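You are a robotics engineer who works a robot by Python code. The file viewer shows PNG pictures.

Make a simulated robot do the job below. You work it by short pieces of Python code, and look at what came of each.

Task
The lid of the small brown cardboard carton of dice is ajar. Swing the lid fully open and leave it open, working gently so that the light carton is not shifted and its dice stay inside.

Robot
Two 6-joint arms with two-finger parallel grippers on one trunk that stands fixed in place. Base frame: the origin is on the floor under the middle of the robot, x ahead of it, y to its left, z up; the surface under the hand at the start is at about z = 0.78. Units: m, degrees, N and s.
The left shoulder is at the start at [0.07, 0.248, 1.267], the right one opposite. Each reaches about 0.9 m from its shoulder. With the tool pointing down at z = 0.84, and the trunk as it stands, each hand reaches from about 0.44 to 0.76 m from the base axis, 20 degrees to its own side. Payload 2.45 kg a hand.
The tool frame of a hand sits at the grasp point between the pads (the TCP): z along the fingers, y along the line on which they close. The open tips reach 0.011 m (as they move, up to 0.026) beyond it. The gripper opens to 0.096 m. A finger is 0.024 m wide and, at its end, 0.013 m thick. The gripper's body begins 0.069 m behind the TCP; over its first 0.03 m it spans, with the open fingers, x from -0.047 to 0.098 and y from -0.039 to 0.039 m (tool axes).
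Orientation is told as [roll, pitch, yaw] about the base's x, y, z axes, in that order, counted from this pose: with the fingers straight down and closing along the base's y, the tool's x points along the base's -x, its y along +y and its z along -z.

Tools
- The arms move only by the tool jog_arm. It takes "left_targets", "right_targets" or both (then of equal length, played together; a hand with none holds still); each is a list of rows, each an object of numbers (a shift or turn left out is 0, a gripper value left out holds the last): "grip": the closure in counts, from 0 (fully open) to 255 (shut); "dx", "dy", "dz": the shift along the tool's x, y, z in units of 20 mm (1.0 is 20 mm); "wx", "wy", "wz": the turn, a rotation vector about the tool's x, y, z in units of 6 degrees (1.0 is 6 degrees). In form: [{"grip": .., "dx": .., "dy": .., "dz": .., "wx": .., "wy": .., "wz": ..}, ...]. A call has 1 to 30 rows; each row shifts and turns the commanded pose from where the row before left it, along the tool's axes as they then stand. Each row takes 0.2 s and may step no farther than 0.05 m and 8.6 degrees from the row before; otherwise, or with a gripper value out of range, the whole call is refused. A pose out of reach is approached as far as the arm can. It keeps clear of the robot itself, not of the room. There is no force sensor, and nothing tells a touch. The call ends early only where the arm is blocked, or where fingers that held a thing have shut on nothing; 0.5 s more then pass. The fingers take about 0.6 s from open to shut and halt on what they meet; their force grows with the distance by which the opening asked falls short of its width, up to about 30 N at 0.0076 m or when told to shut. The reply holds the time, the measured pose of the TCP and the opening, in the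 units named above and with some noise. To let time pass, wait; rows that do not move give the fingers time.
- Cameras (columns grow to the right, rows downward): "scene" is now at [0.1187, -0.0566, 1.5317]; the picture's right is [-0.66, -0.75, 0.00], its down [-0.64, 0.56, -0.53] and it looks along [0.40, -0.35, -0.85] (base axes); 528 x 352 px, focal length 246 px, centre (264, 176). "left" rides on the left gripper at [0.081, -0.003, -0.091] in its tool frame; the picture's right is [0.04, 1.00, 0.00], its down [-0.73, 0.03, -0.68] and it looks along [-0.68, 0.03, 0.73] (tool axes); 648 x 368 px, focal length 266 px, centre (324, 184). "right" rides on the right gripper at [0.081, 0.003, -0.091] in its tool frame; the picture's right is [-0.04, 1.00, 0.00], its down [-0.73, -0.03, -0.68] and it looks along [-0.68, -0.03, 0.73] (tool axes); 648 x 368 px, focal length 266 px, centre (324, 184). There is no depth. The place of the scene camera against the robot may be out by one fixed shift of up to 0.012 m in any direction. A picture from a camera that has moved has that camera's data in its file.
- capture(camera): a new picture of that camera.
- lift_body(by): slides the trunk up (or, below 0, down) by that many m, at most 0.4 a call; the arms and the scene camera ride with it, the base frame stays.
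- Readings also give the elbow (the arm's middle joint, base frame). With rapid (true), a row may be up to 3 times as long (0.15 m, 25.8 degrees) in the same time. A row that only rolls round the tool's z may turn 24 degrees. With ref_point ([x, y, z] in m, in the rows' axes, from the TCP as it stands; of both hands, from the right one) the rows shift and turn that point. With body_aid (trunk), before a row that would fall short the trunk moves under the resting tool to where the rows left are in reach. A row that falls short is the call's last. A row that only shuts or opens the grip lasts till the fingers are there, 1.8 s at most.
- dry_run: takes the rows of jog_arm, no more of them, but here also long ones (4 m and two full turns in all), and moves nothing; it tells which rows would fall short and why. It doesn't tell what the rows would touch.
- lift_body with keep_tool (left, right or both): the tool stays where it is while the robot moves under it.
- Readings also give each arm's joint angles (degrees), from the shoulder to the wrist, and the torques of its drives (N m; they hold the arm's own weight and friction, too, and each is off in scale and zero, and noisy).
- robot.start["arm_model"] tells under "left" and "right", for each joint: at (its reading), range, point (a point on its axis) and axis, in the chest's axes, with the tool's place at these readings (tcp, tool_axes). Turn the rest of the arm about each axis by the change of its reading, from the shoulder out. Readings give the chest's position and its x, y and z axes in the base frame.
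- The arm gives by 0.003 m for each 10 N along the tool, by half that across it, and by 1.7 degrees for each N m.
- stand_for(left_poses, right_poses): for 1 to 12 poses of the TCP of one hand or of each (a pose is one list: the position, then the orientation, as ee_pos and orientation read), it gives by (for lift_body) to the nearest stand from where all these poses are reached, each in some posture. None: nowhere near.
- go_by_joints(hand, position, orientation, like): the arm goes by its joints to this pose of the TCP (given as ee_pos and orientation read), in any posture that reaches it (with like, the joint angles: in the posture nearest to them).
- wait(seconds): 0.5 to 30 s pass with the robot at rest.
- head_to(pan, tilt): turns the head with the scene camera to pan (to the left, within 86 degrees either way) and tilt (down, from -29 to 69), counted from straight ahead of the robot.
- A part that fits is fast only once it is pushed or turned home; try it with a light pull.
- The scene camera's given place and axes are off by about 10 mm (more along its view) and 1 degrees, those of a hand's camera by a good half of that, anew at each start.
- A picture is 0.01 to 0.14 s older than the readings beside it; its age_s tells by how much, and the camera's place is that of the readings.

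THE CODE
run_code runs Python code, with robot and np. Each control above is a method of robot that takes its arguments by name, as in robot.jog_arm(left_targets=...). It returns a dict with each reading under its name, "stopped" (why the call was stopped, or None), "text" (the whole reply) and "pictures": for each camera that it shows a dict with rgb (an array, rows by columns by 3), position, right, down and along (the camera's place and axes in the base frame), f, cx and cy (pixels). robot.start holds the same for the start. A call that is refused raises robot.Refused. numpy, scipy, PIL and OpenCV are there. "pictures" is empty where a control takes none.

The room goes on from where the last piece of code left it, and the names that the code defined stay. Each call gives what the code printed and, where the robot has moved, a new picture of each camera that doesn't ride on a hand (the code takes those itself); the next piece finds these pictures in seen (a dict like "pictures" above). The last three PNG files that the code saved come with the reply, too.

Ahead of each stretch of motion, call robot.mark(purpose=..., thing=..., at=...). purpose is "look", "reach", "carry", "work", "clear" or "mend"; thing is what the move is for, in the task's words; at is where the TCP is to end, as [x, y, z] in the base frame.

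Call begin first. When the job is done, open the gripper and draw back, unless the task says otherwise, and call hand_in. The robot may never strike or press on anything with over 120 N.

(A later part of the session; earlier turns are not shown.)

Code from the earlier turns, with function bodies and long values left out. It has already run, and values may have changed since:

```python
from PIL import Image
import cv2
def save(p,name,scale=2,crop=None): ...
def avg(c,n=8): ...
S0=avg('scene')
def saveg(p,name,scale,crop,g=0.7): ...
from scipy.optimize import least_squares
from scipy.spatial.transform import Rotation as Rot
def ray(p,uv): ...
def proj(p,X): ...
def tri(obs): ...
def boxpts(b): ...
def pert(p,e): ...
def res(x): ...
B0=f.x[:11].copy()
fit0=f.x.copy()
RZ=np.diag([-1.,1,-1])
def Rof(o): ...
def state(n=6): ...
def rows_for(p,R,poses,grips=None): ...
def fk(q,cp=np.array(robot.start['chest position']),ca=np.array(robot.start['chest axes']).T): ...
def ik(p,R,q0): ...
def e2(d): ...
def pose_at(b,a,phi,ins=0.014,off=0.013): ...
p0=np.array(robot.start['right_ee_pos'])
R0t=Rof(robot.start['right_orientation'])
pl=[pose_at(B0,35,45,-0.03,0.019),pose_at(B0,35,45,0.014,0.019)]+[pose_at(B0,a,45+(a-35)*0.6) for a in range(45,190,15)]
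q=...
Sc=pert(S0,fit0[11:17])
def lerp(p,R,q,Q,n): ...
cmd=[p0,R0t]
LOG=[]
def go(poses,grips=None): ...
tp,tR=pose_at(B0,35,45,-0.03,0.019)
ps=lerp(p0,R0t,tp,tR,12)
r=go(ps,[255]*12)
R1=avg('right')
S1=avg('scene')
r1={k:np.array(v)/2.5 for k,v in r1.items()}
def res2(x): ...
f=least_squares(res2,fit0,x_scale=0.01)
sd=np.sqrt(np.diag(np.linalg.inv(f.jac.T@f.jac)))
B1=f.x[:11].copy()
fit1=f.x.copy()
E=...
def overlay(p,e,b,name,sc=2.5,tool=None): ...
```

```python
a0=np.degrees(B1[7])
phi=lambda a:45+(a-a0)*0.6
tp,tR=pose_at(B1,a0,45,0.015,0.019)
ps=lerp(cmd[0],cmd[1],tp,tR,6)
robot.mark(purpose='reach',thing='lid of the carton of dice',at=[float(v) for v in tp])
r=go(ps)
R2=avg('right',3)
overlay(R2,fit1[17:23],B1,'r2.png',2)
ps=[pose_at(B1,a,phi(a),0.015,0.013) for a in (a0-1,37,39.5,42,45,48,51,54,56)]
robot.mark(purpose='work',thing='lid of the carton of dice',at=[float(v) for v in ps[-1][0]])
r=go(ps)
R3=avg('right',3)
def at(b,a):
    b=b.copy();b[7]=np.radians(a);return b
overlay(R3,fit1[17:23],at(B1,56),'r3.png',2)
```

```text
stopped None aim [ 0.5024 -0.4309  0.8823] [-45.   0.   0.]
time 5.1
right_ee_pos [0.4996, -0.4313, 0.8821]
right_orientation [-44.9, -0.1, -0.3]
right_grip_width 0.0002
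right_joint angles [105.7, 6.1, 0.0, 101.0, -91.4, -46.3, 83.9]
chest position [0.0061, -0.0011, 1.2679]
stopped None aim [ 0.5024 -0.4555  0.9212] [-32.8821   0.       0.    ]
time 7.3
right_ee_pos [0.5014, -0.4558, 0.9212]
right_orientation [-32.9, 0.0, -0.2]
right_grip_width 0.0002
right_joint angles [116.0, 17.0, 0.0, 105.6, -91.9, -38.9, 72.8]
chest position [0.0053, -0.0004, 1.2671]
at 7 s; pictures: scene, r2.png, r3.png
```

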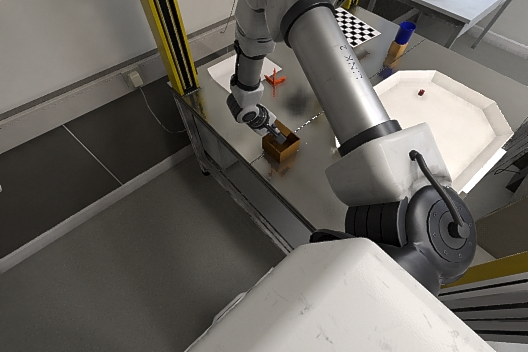

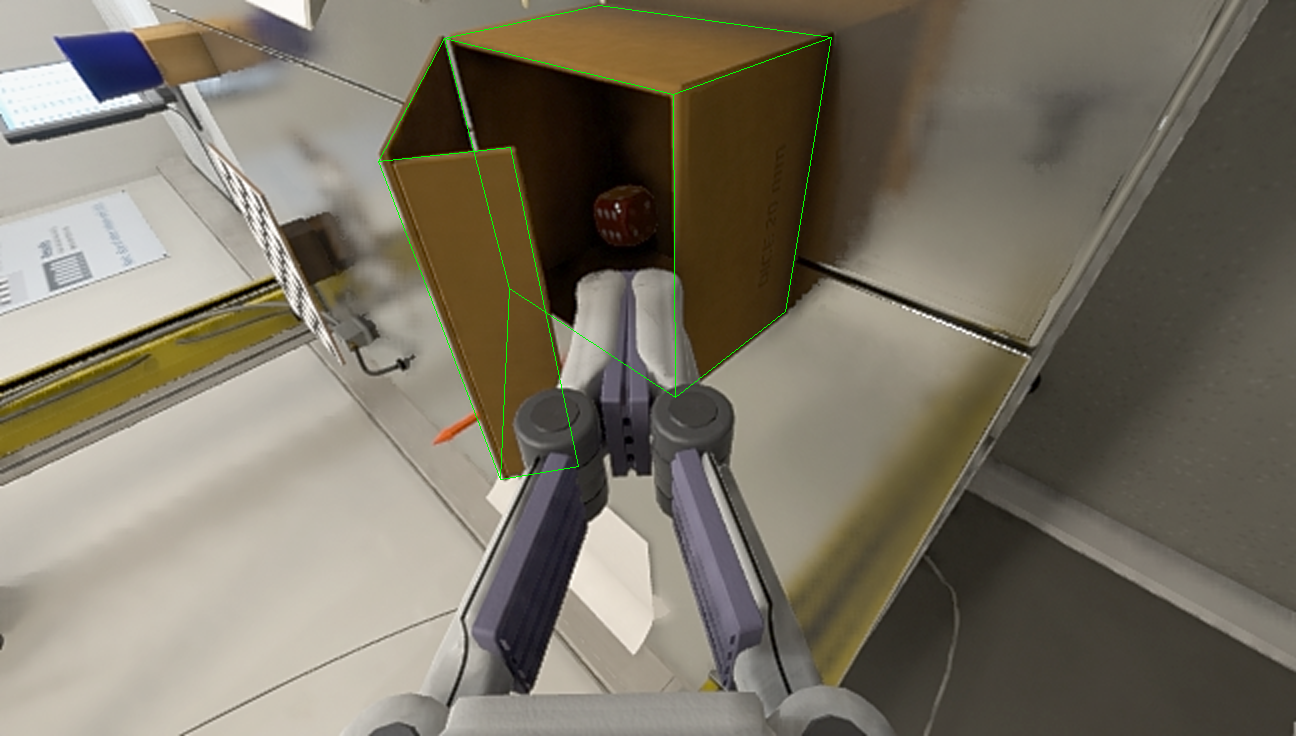

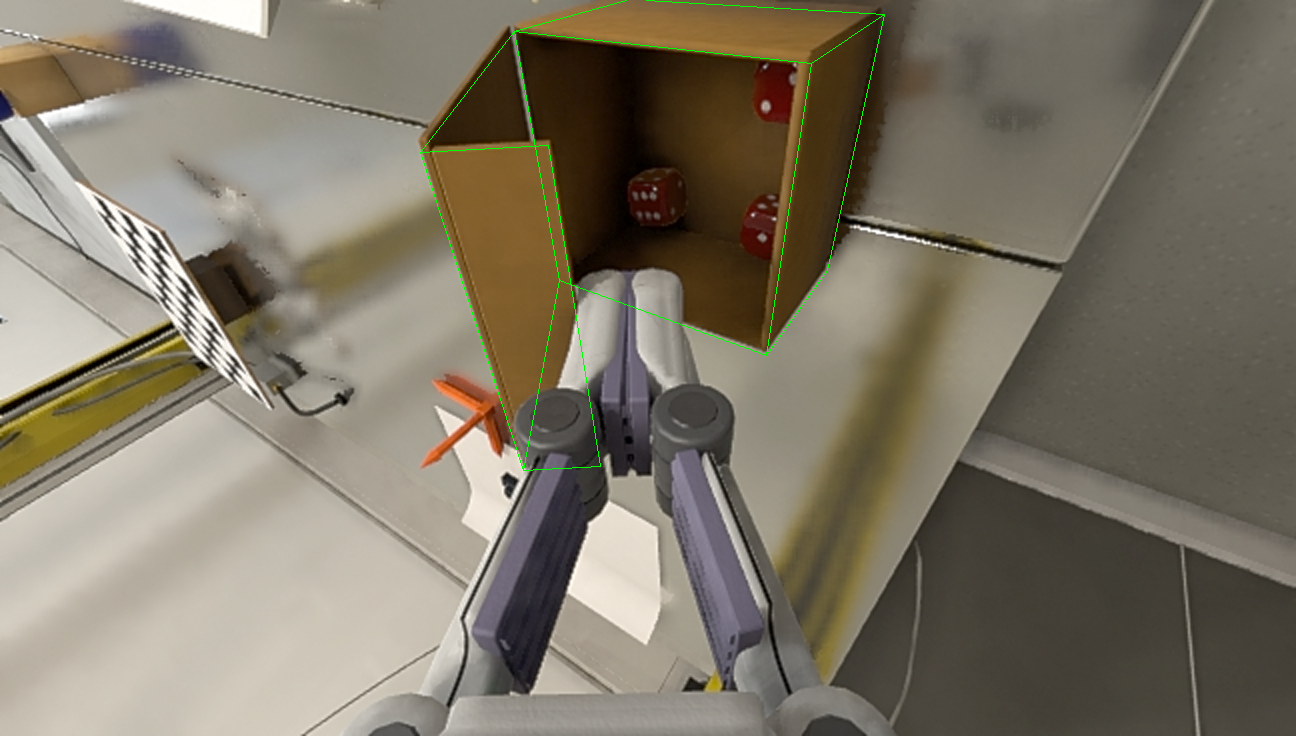

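```python
ps=[pose_at(B1,a,phi(a),0.015,0.013) for a in (58,61,65,69,73,77,81,85,89,93,96,99,101,102)]
robot.mark(purpose='work',thing='lid of the carton of dice',at=[float(v) for v in ps[-1][0]])
r=go(ps)
R4=avg('right',3)
overlay(R4,fit1[17:23],at(B1,102),'r3.png',2.5)
```

```text
stopped None aim [ 0.5024 -0.534   0.962 ] [-5.2821  0.      0.    ]
time 11.0
right_ee_pos [0.4998, -0.5329, 0.9644]
right_orientation [-5.2, 0.2, 0.2]
right_grip_width 0.0002
right_joint angles [129.6, 44.8, 0.0, 95.7, -59.1, -36.6, 13.8]
chest position [0.0057, -0.0016, 1.2674]
at 11 s; pictures: scene, r3.png
```

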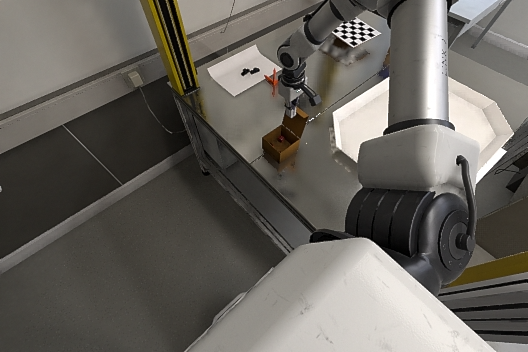

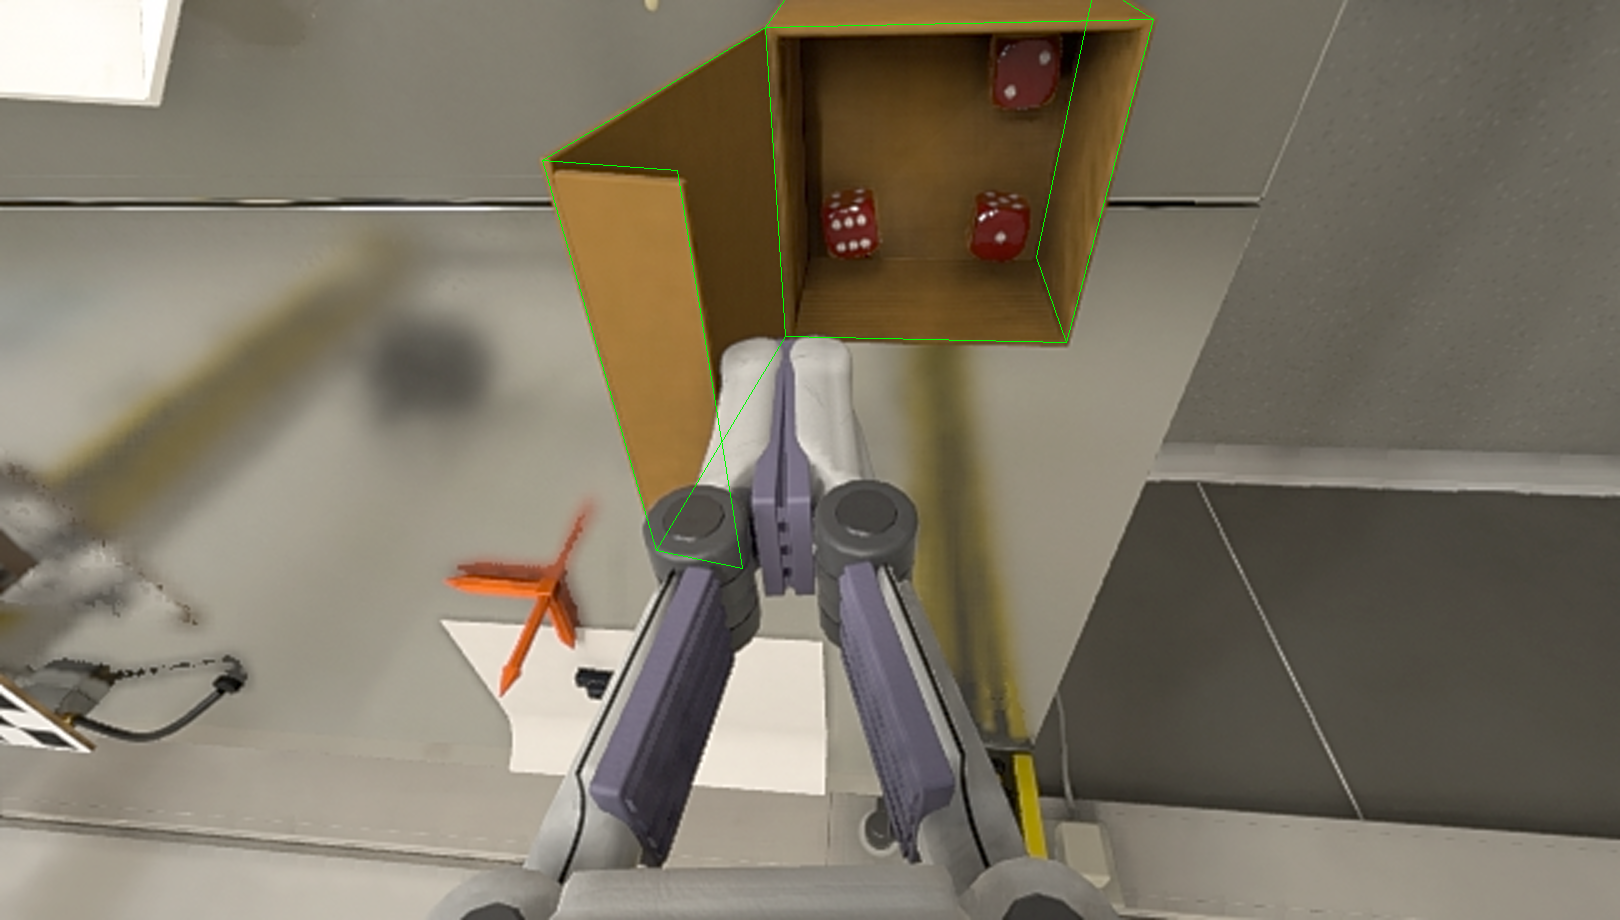

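```python
from scipy.ndimage import map_coordinates
EC=fit1[17:23]
def brown(p):
    a=p['rgb'].astype(float);return (a[...,0]-a[...,2])/(a.sum(-1)/3+10)
def edge_off(p,A,B,outward,ts=np.linspace(.15,.85,15),rng=14):
    c=pert(p,EC);m=brown(p);out=[]
    a,b=proj(c,A),proj(c,B);t=(b-a)/np.linalg.norm(b-a);n=np.array([-t[1],t[0]])
    if n@outward<0:n=-n
    s=np.arange(-rng,rng,.1)
    for u in ts:
        X=A+(B-A)*u;q=proj(c,X)
        if not(3<q[1]<365 and 3<q[0]<645):continue
        v=map_coordinates(m,[q[1]+s*n[1]-.5,q[0]+s*n[0]-.5],order=1,mode='nearest')
        i=np.where((v[:-1]>.5)&(v[1:]<=.5))[0]
        if len(i):out.append(s[i[-1]]*((X-c['position'])@c['along'])/c['f']*1000)
    return (np.median(out) if out else np.nan),len(out)
def check(p,a):
    o=boxpts(at(B1,a))
    return edge_off(p,o['fn'],o['ff'],np.array([1,0])),edge_off(p,o['ln'],o['lf'],np.array([-1,0]),np.linspace(.1,.6,12))
print(check(R4,102))
def step(a_from,a_to,ins=0.015):
    ps=[pose_at(B1,a,phi(a),ins,0.013) for a in np.linspace(a_from,a_to,3)[1:]]
    robot.mark(purpose='work',thing='lid of the carton of dice',at=[float(v) for v in ps[-1][0]])
    r=robot.jog_arm(right_targets=rows_for(cmd[0],cmd[1],ps));cmd[0],cmd[1]=ps[-1];LOG.append(r)
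    p=avg('right',4);c=check(p,a_to)
    print(a_to,r['stopped'],np.array(r['right_ee_pos'])-cmd[0],c)
    return p,c
base=check(R4,102);acur=102;PICS={102:R4}
for a in (107,112,117,122,127):
    p,c=step(acur,a);acur=a;PICS[a]=p
    if not(abs(c[0][0]-base[0][0])<1.0 and abs(c[1][0]-base[1][0])<3):break
overlay(p,EC,at(B1,acur),'r3.png',2.5)
```

```text
((np.float64(0.9722118961546727), 15), (np.float64(0.3212050909092967), 12))
107 None [-0.0032  0.0006  0.0014] ((np.float64(-0.36260694537312255), 15), (np.float64(-0.889835838801007), 12))
at 12 s; pictures: scene, r3.png
```

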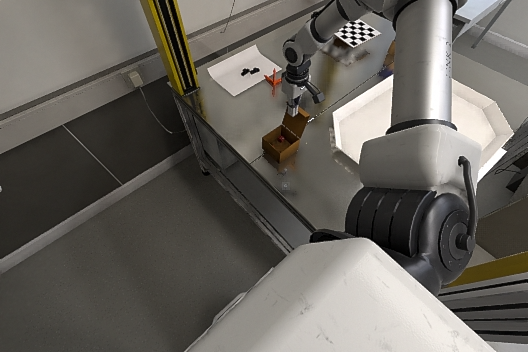

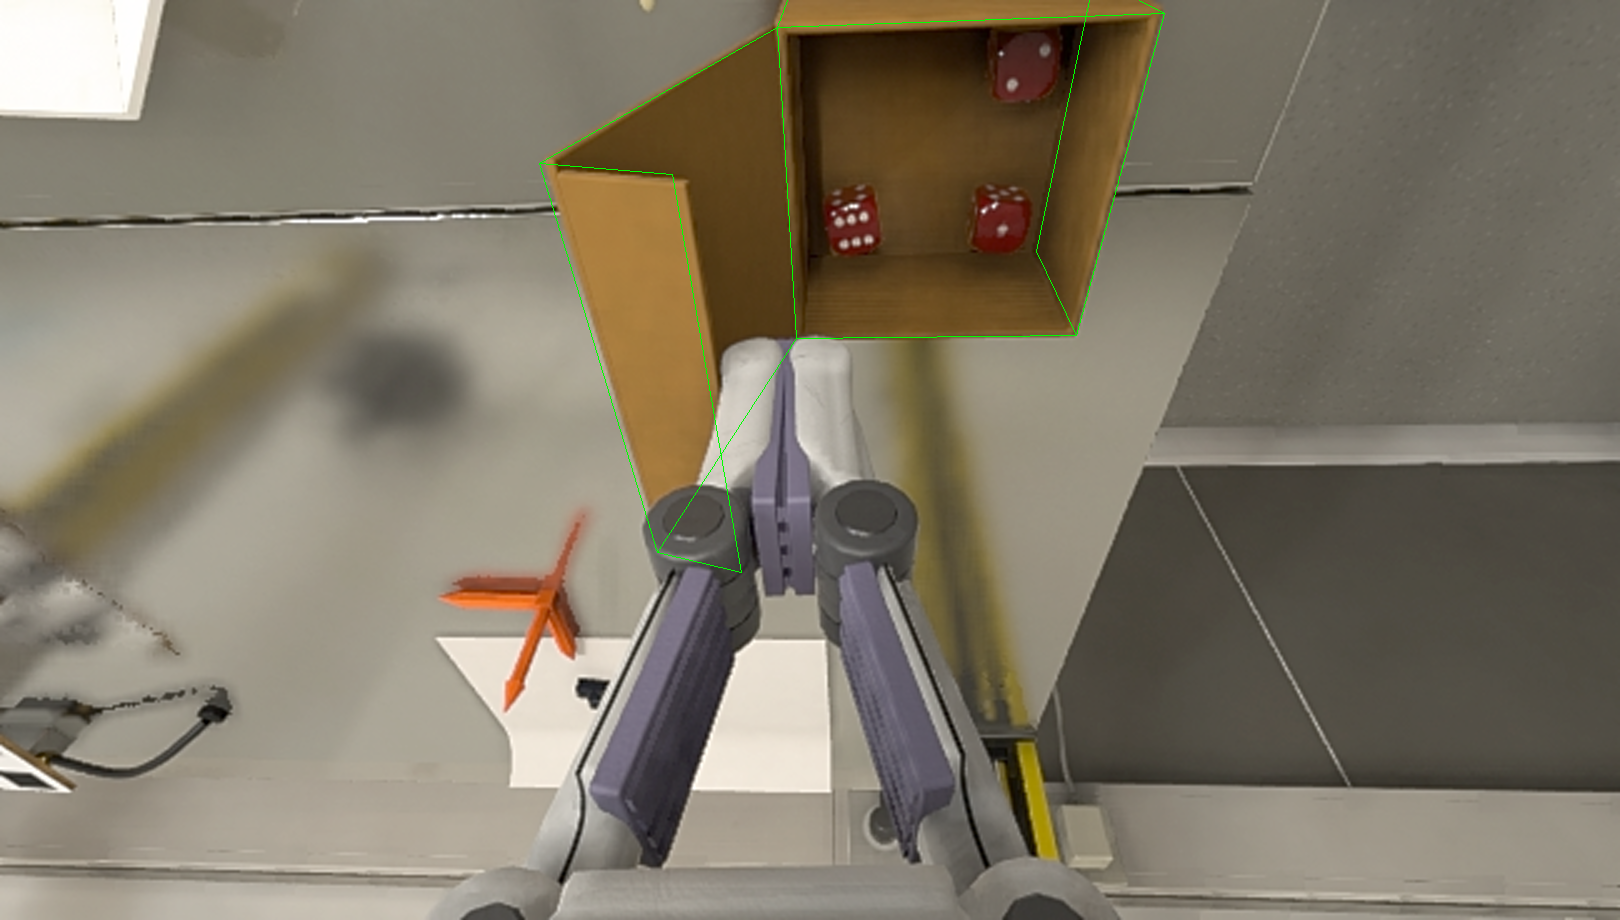

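```python
from scipy.ndimage import gaussian_filter
def shift(pa,pb,mask):
    A=gaussian_filter(pa['rgb'].astype(float),(.7,.7,0));B=gaussian_filter(pb['rgb'].astype(float),(.7,.7,0))
    yy,xx=np.where(mask)
    def r(x):
        v=np.stack([map_coordinates(B[...,k],[yy+x[1],xx+x[0]],order=1) for k in range(3)],1)
        return (v*x[2]+x[3]-A[yy,xx]).ravel()
    return least_squares(r,[0.01,0.01,1,0],loss='soft_l1',f_scale=4).x[:2]
def poly(pts):
    m=np.zeros((352,528),np.uint8);cv2.fillPoly(m,[np.array(pts,np.int32)],1);return m>0
mbox=poly([(259,137),(264,139),(281,155),(282,165),(276,165),(259,149)])
mbg=poly([(200,60),(250,60),(250,100),(255,150),(255,165),(300,215),(290,225),(190,120)])
def scheck(p):
    a=shift(S0,p,mbox);b=shift(S0,p,mbg);return a,b,a-b
S5=avg('scene');print(scheck(S5))
print([robot.capture(camera='right')['pictures']['right']['position'] for _ in range(3)])
def side(ps,name,crop=(245,95,335,180),sc=9):
    ims=[cv2.resize((255*(p['rgb'][crop[1]:crop[3],crop[0]:crop[2]]/255.)**.7).astype(np.uint8),None,fx=sc,fy=sc,interpolation=cv2.INTER_CUBIC) for p in ps]
    Image.fromarray(np.hstack(ims)).save(name)
side([S0,S5],'s.png')
```

```text
(array([0.0738, 0.012 ]), array([-0.0179, -0.039 ]), array([0.0917, 0.051 ]))
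[array([ 0.4176, -0.5362,  1.0559]), array([ 0.4176, -0.5362,  1.0559]), array([ 0.4176, -0.5362,  1.0559])]
at 12 s; pictures: s.png
```

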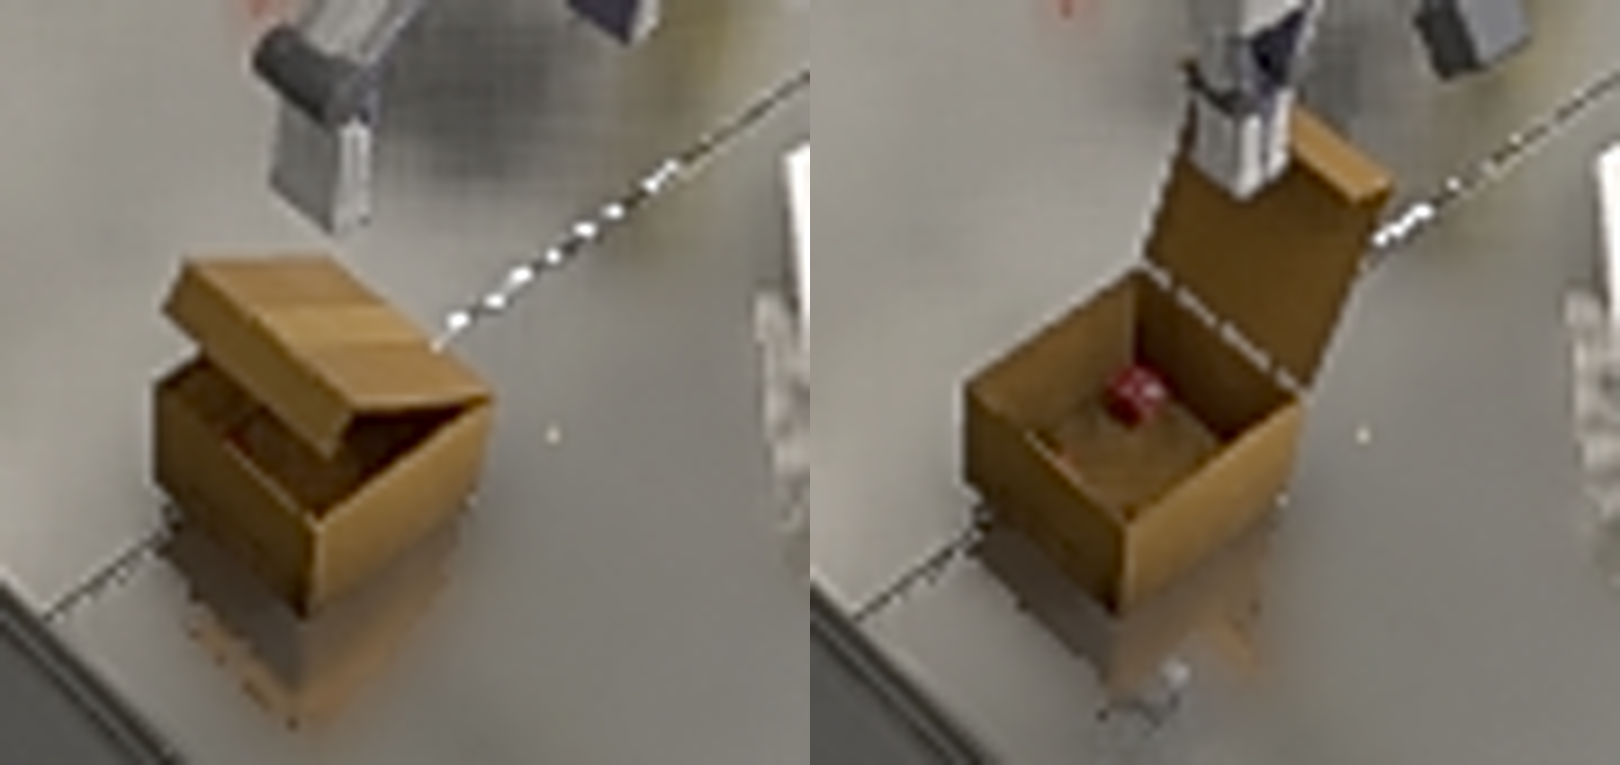

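```python
sb=scheck(S5)[2];SP={107:S5}
def run(angs,ins=0.016):
    global acur,p,s
    for a in angs:
        p,c=step(acur,a,ins);acur=a;PICS[a]=p
        s=avg('scene',5);SP[a]=s;d=scheck(s)[2];print('   scene',d)
        if LOG[-1]['stopped'] or not(np.linalg.norm(d-sb)<0.22 and abs(c[0][0]-0.3)<2.5 and abs(c[1][0])<4):break
    overlay(p,EC,at(B1,acur),'r3.png',2.5);side([S0,s],'s.png')
run((112,117,122,127,132))
```

```text
112 None [-0.0038  0.0006  0.0016] ((np.float64(-0.27433492096827417), 15), (np.float64(-1.123113846412895), 12))
   scene [0.0462 0.045 ]
117 None [-0.0023  0.0014  0.0016] ((np.float64(-0.25282832131402533), 15), (np.float64(-0.2963033446634623), 12))
   scene [0.1616 0.1151]
122 None [-0.0045  0.0009  0.0003] ((np.float64(0.0853977452233161), 15), (np.float64(-0.5937637842705749), 12))
   scene [0.1696 0.1416]
127 None [-0.0039  0.0021  0.    ] ((np.float64(-0.6481393104022725), 15), (np.float64(-0.19348080045302385), 12))
   scene [0.1179 0.1699]
132 None [-0.0034  0.0011  0.0008] ((np.float64(-0.17528180622500386), 15), (np.float64(-1.0114222500112169), 12))
   scene [0.1644 0.1288]
at 16 s; pictures: scene, r3.png, s.png
```

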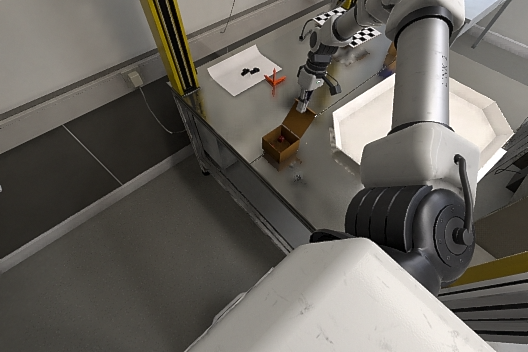

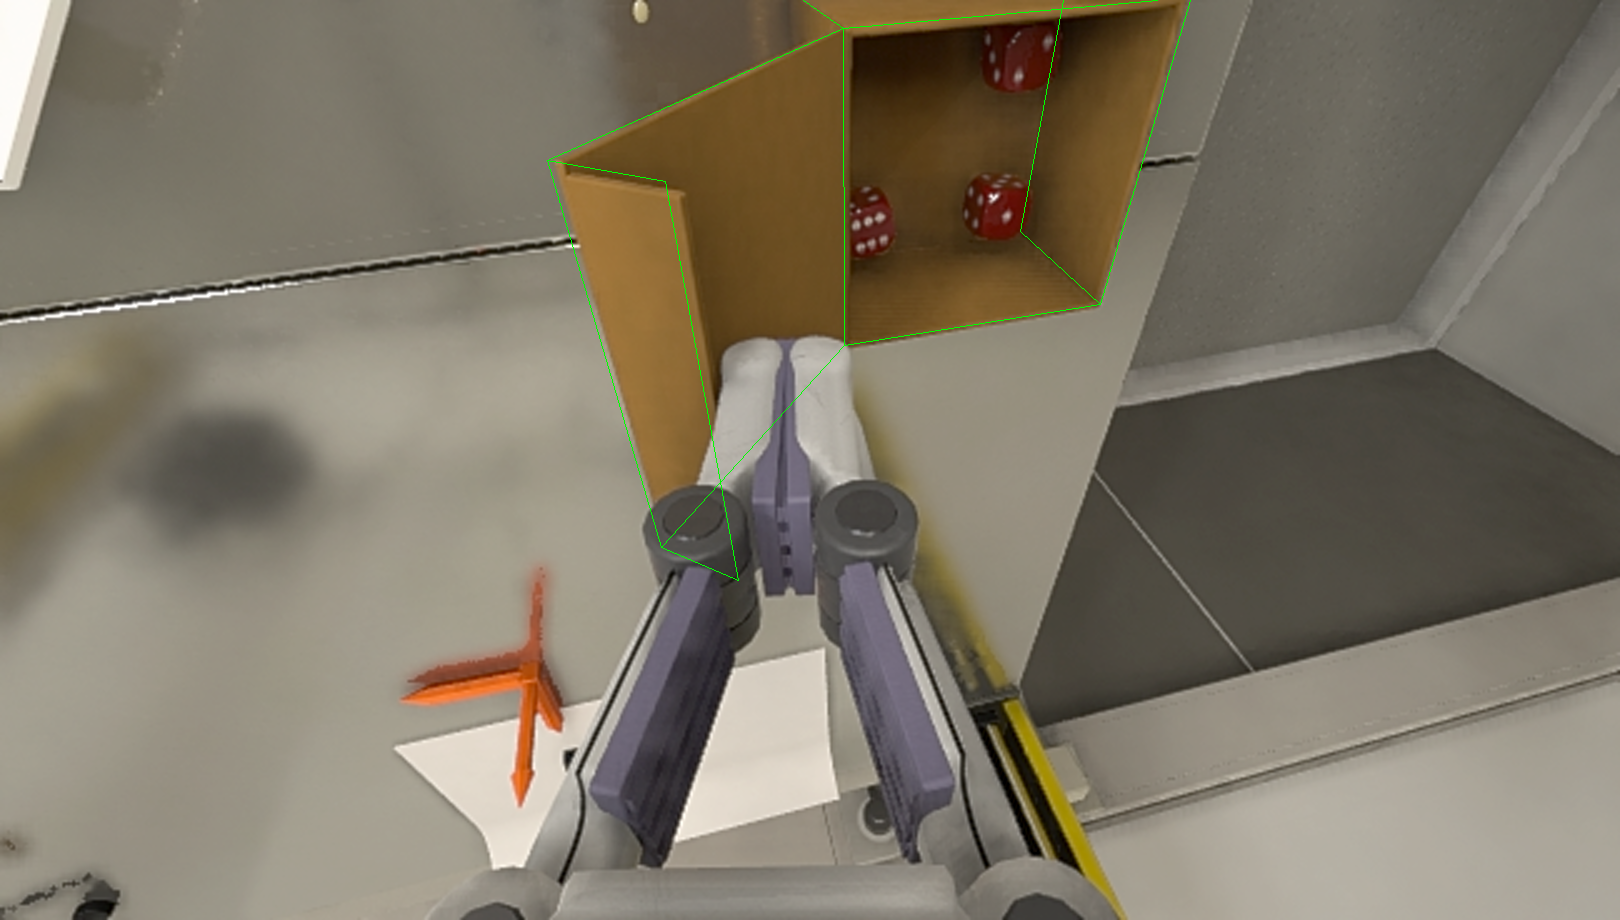

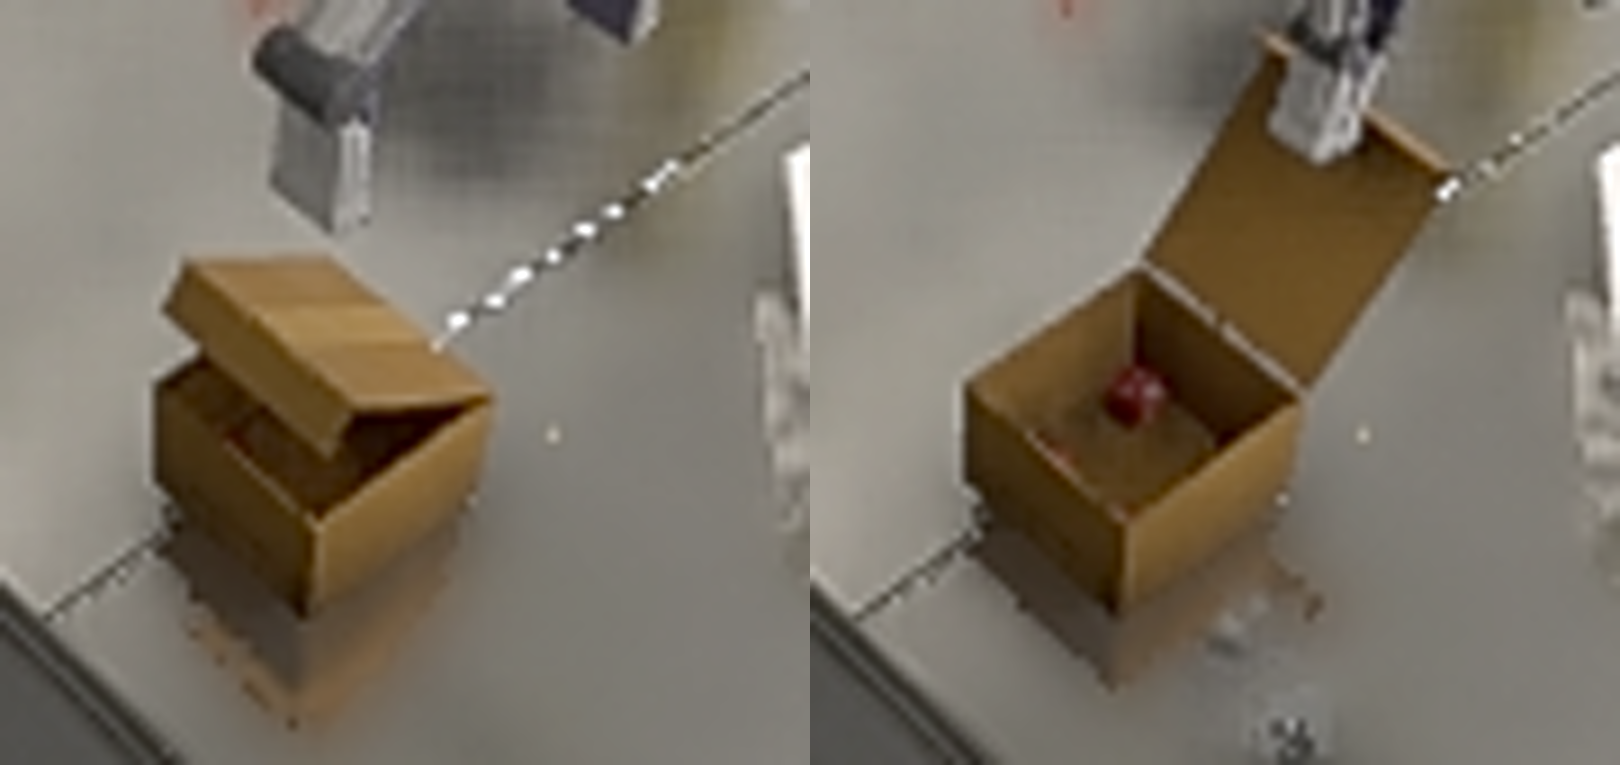

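```python
PH=phi(132)
def pose2(a):
    d=np.radians(a-PH);touch=0.0215/np.sin(d)
    if a<=152:
        ins=min(touch,np.interp(a,[132,152],[0.016,0.0215/np.sin(np.radians(152-PH))]))
        return pose_at(B1,a,PH,ins,0.013)
    h=np.array([B1[0],B1[1],B1[2]+B1[6]])
    q,R=pose2(152);corner=q-e2(PH)*0.026+e2(PH+90)*0.013
    c2=h+Rot.from_euler('x',a-152,degrees=True).apply(corner-h)
    return q+c2-corner,R
pl=[pose2(a) for a in range(137,205,5)]
for x in pl:print(x[0])
print(robot.dry_run(right_targets=rows_for(cmd[0],cmd[1],pl))['text'])
def step(a_from,a_to,ins=None):
    ps=[pose2(a) for a in np.linspace(a_from,a_to,3)[1:]]
    robot.mark(purpose='work',thing='lid of the carton of dice',at=[float(v) for v in ps[-1][0]])
    r=robot.jog_arm(right_targets=rows_for(cmd[0],cmd[1],ps));cmd[0],cmd[1]=ps[-1];LOG.append(r)
    p=avg('right',4);c=check(p,a_to)
    print(a_to,r['stopped'],np.array(r['right_ee_pos'])-cmd[0],c)
    return p,c
sb=np.array([0.15,0.14])
run((137,142,147,152))
```

```text
[ 0.5023 -0.5977  0.9435]
[ 0.5023 -0.6044  0.935 ]
[ 0.5023 -0.6106  0.9258]
[ 0.5023 -0.6162  0.9161]
[ 0.5023 -0.6195  0.9095]
[ 0.5023 -0.6223  0.9026]
[ 0.5023 -0.6244  0.8956]
[ 0.5023 -0.6259  0.8884]
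[ 0.5023 -0.6267  0.881 ]
[ 0.5023 -0.627   0.8737]
[ 0.5023 -0.6265  0.8663]
[ 0.5023 -0.6255  0.859 ]
[ 0.5023 -0.6238  0.8518]
[ 0.5023 -0.6215  0.8448]
every row is in reach
137 None [-0.0022  0.0004  0.0012] ((np.float64(-1.1929593883261735), 15), (np.float64(-0.07266623125754804), 12))
   scene [0.1434 0.1593]
142 None [-0.0024  0.0011  0.0008] ((np.float64(-1.007640029216315), 15), (np.float64(0.36423277750262273), 12))
   scene [0.2205 0.1729]
147 None [-0.0031  0.0015  0.0013] ((np.float64(0.30073241272694023), 15), (np.float64(0.4325375188758601), 12))
   scene [0.1966 0.2512]
152 None [-0.0036  0.0009  0.0011] ((np.float64(0.7477853570270379), 15), (np.float64(1.9395561251110642), 12))
   scene [ 0.2681 -0.0977]
at 19 s; pictures: scene, r3.png, s.png
```

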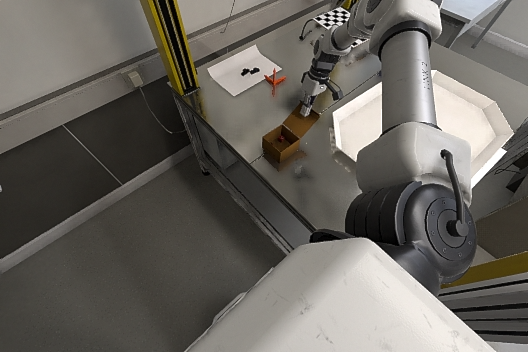

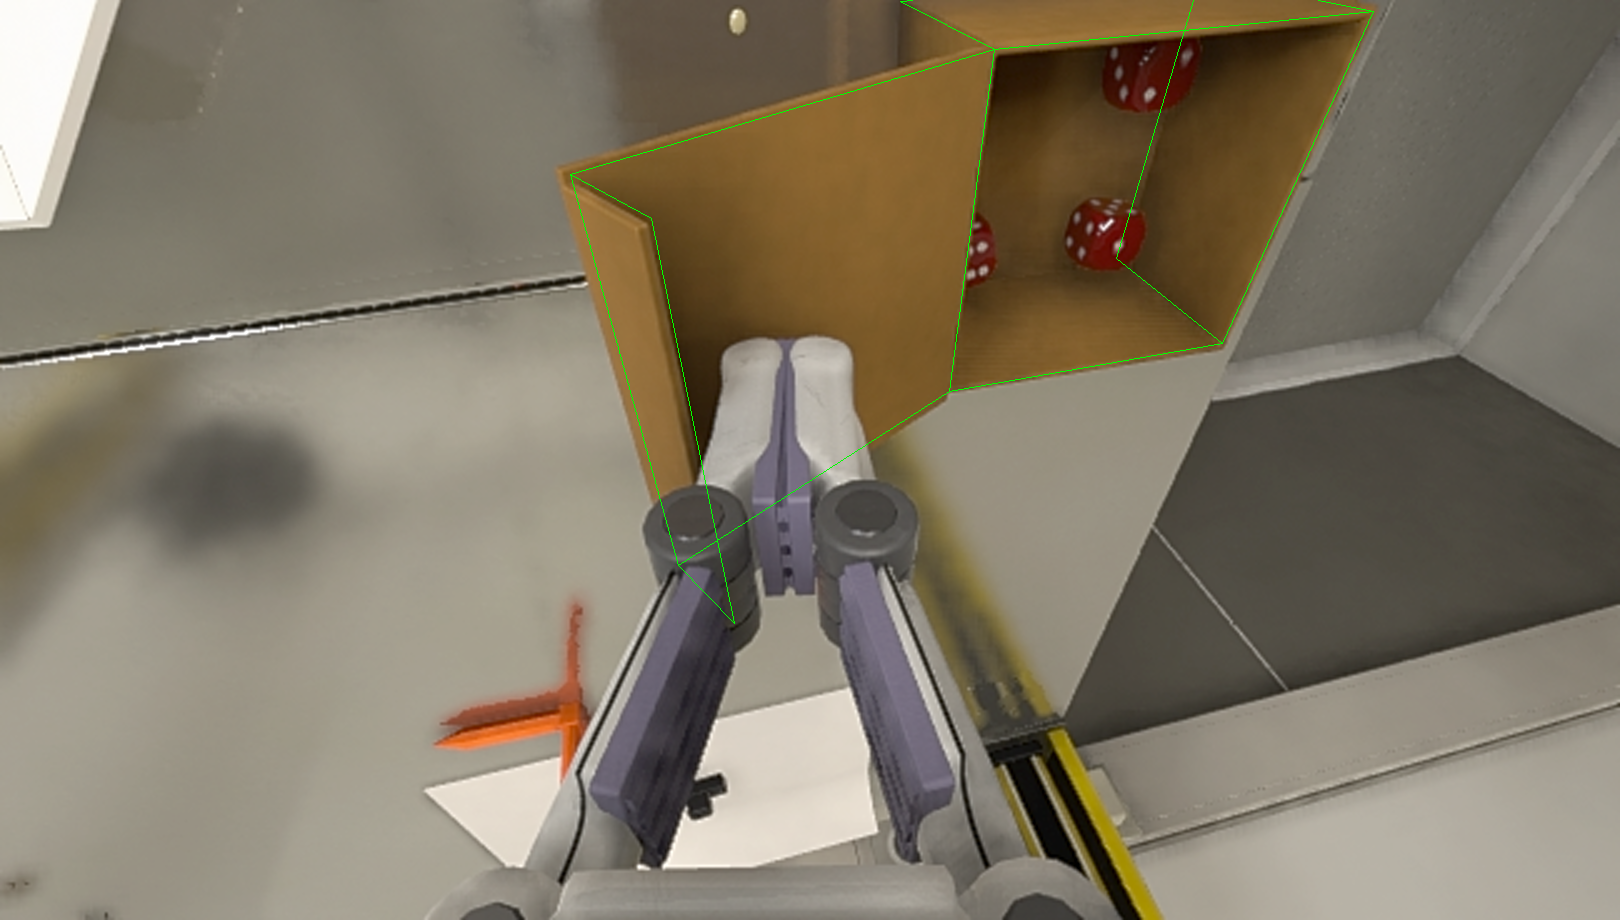

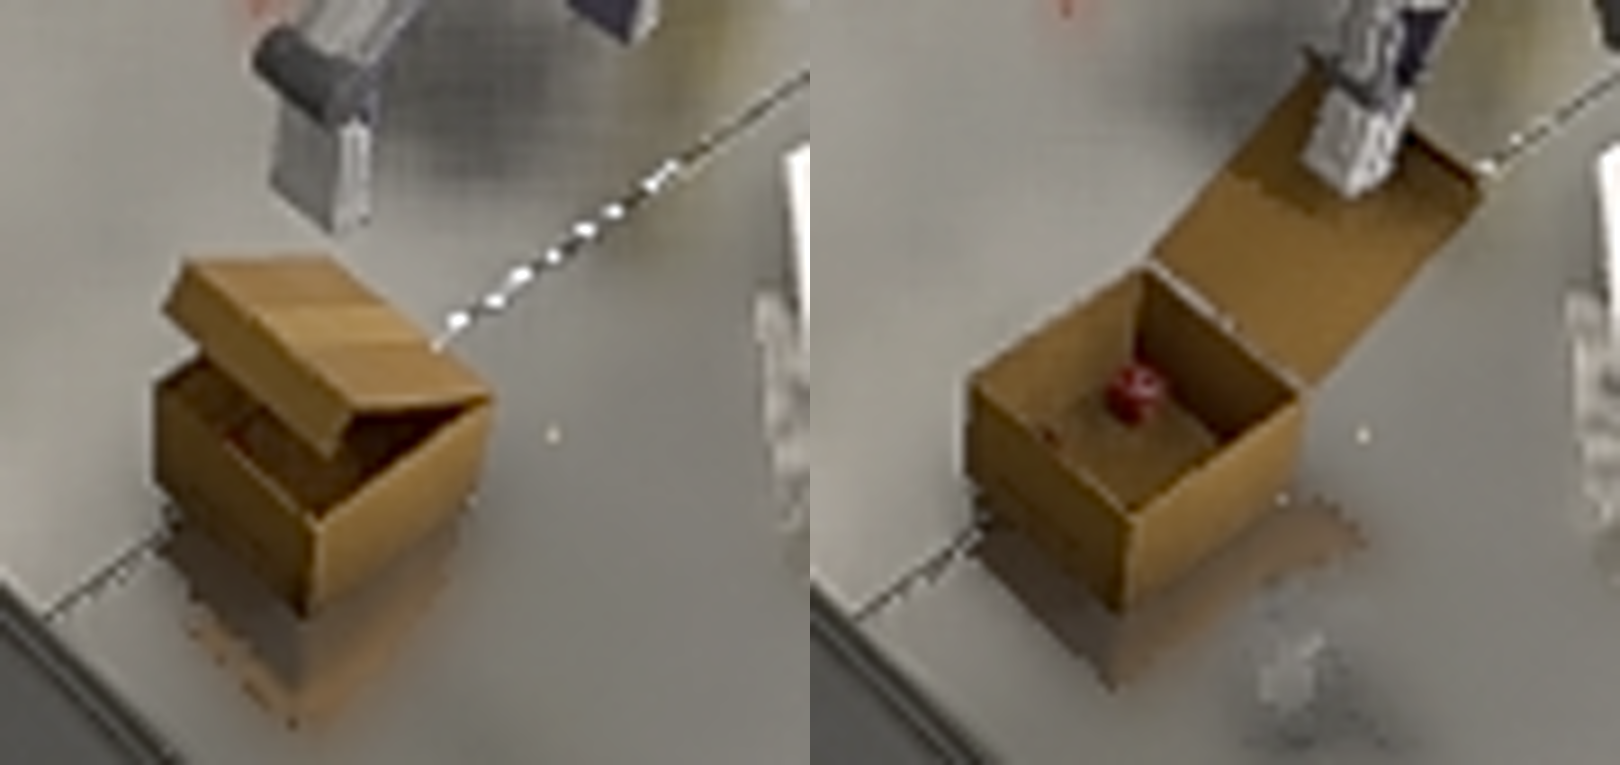

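```python
SP[152]=avg('scene',12)
mb2=poly([(259,137),(264,138),(281,151),(297,139),(298,148),(282,165),(276,165),(259,149)])
mt=poly([(326,105),(340,105),(340,150),(326,150)])
mbg2=poly([(190,115),(215,120),(255,160),(300,212),(290,225),(190,130)])
ks=sorted(SP)
for k0,k1 in zip(ks[:-1],ks[1:]):
    print(k0,k1,shift(SP[k0],SP[k1],mbox),shift(SP[k0],SP[k1],mb2),'bg',shift(SP[k0],SP[k1],mbg),shift(SP[k0],SP[k1],mbg2),shift(SP[k0],SP[k1],mt))
side([SP[142],SP[147],SP[152]],'s.png',(255,120,305,170),11)
overlay(PICS[147],EC,at(B1,147),'r2.png',2.5)
overlay(PICS[142],EC,at(B1,142),'r1.png',2.5)
```

```text
107 112 [-0.02    0.0179] [-0.0123  0.0949] bg [ 0.0037 -0.0028] [0.0084 0.0137] [0.0044 0.025 ]
112 117 [0.1241 0.0784] [0.1201 0.0213] bg [ 0.0186 -0.0039] [ 0.0083 -0.0186] [0.0308 0.0018]
117 122 [0.0037 0.0382] [0.004  0.0005] bg [ 0.003 -0.003] [0.012  0.0073] [-0.0036  0.0104]
122 127 [-0.0306  0.066 ] [-0.0386  0.0071] bg [-0.0198  0.0023] [0.0059 0.0173] [-0.0149 -0.0193]
127 132 [ 0.0098 -0.0471] [0.0204 0.003 ] bg [-0.0203  0.0013] [0.0101 0.0288] [0.0147 0.0116]
132 137 [-0.0138  0.0243] [-0.0139 -0.0017] bg [-0.0065 -0.0023] [ 0.0061 -0.    ] [-0.0067 -0.0153]
137 142 [0.072  0.0353] [ 0.0587 -0.0008] bg [0.0046 0.003 ] [0.0045 0.0017] [0.0248 0.0245]
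142 147 [-0.0202  0.0234] [-0.0133  0.0497] bg [ 0.0129 -0.0139] [ 0.022  -0.0105] [ 0.0286 -0.0514]
147 152 [ 0.0617 -0.2958] [ 0.0474 -0.2831] bg [0.0045 0.0183] [0.001  0.0027] [-0.0305  0.0353]
at 19 s; pictures: s.png, r2.png, r1.png
```

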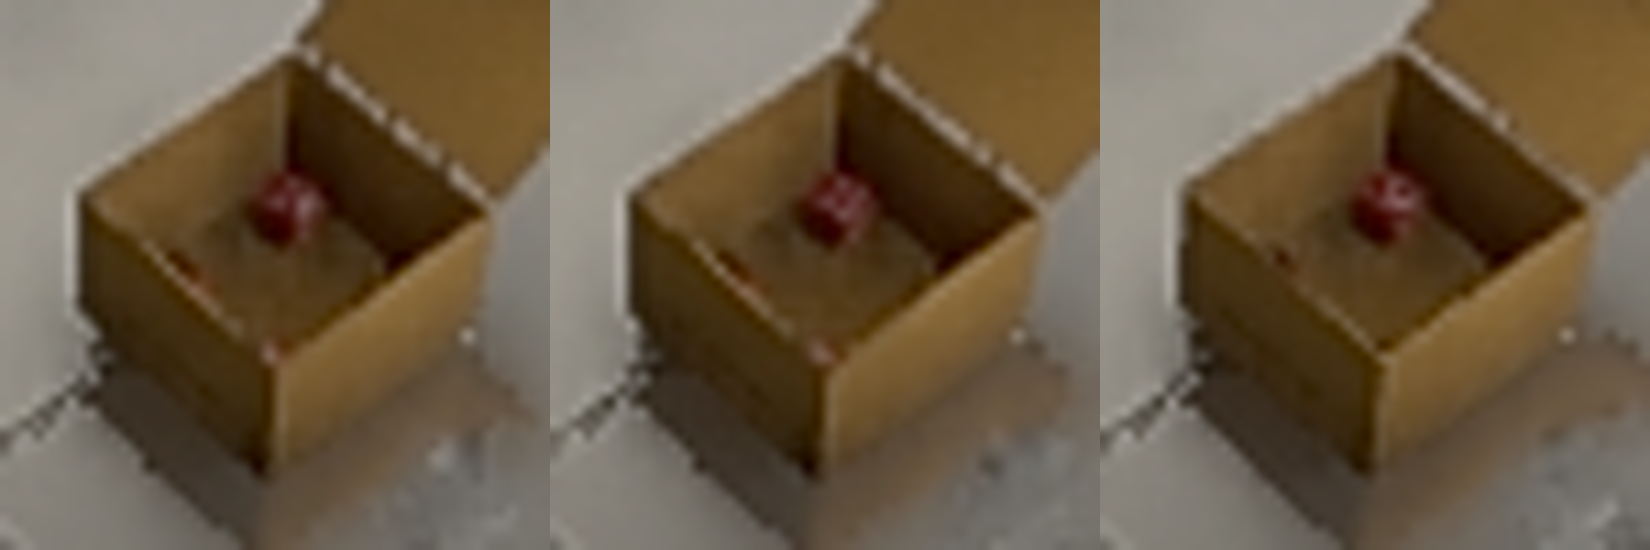

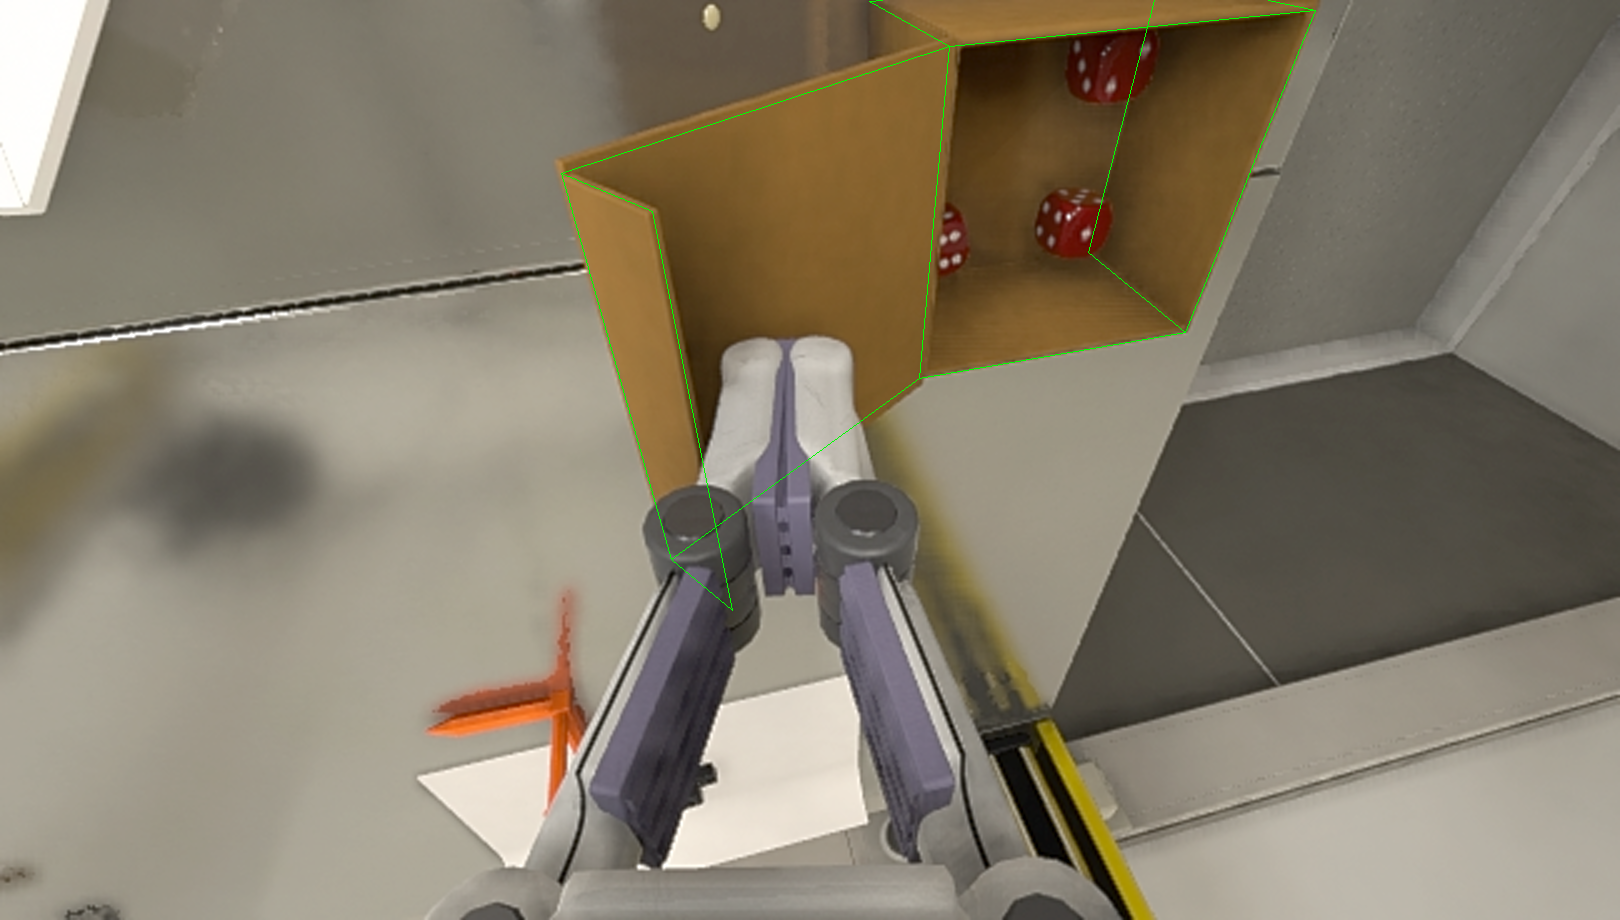

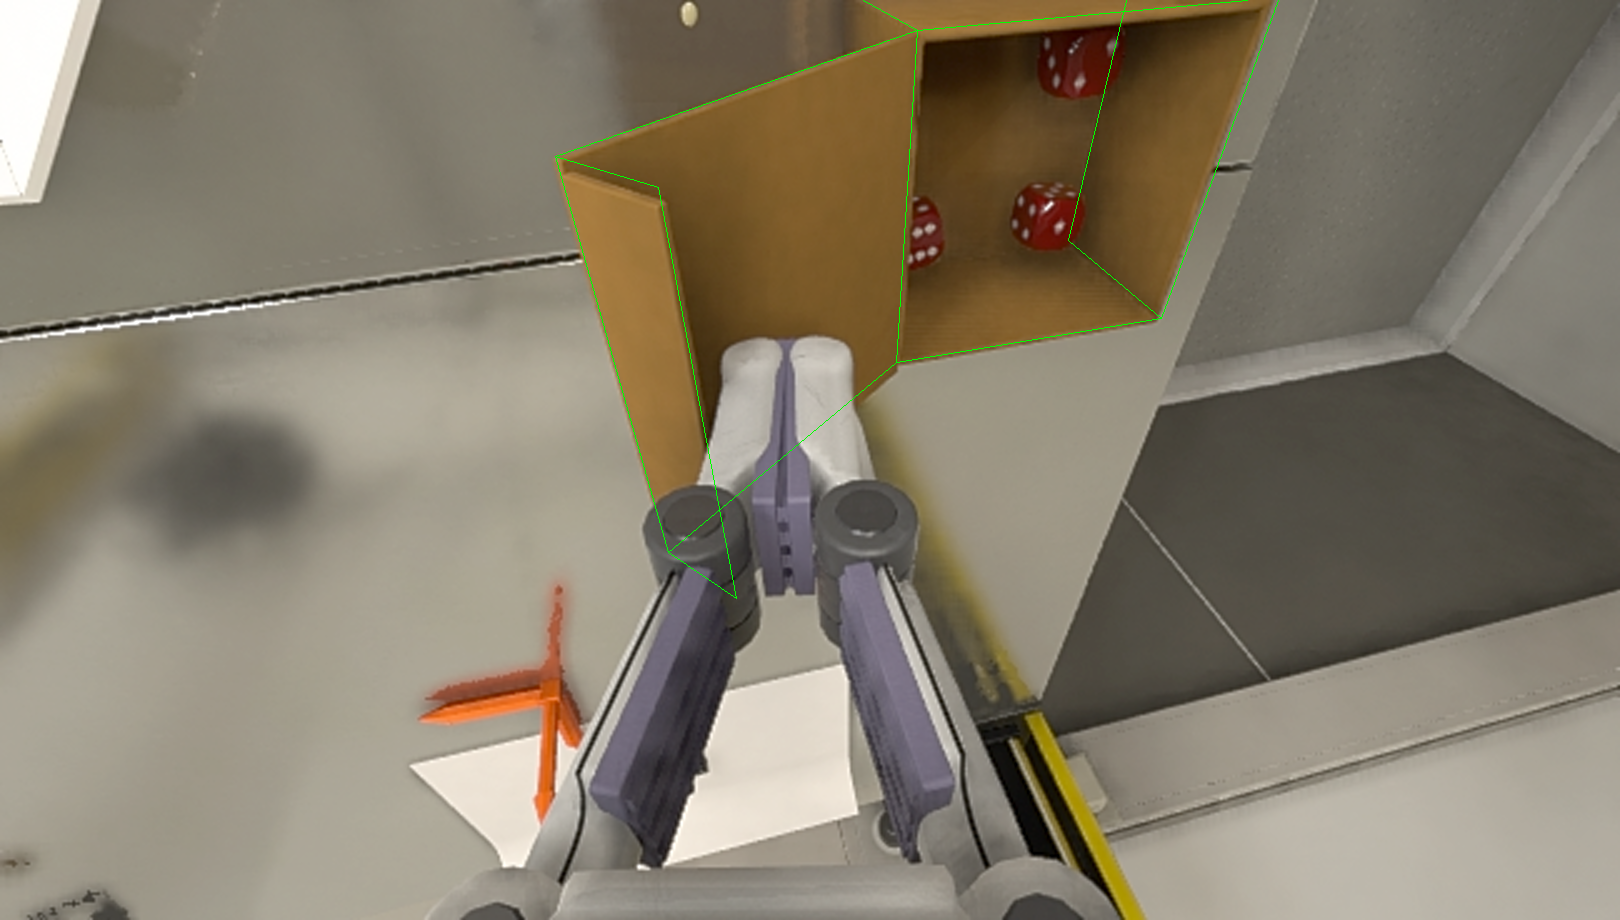

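```python
p,c=step(152,153.8);acur=153.8;PICS[acur]=p
s=avg('scene',12);SP[acur]=s
print(shift(SP[152],s,mbox),shift(SP[152],s,mb2),shift(SP[152],s,mbg))
side([SP[147],SP[152],s],'s.png',(255,120,305,170),11)
overlay(p,EC,at(B1,acur),'r2.png',2.5)
```

```text
153.8 None [-0.0021  0.0015 -0.0001] ((np.float64(0.6393551801160924), 15), (np.float64(2.749075443683971), 12))
[0.187 0.038] [ 0.2015 -0.1454] [0.     0.0043]
at 20 s; pictures: scene, s.png, r2.png
```

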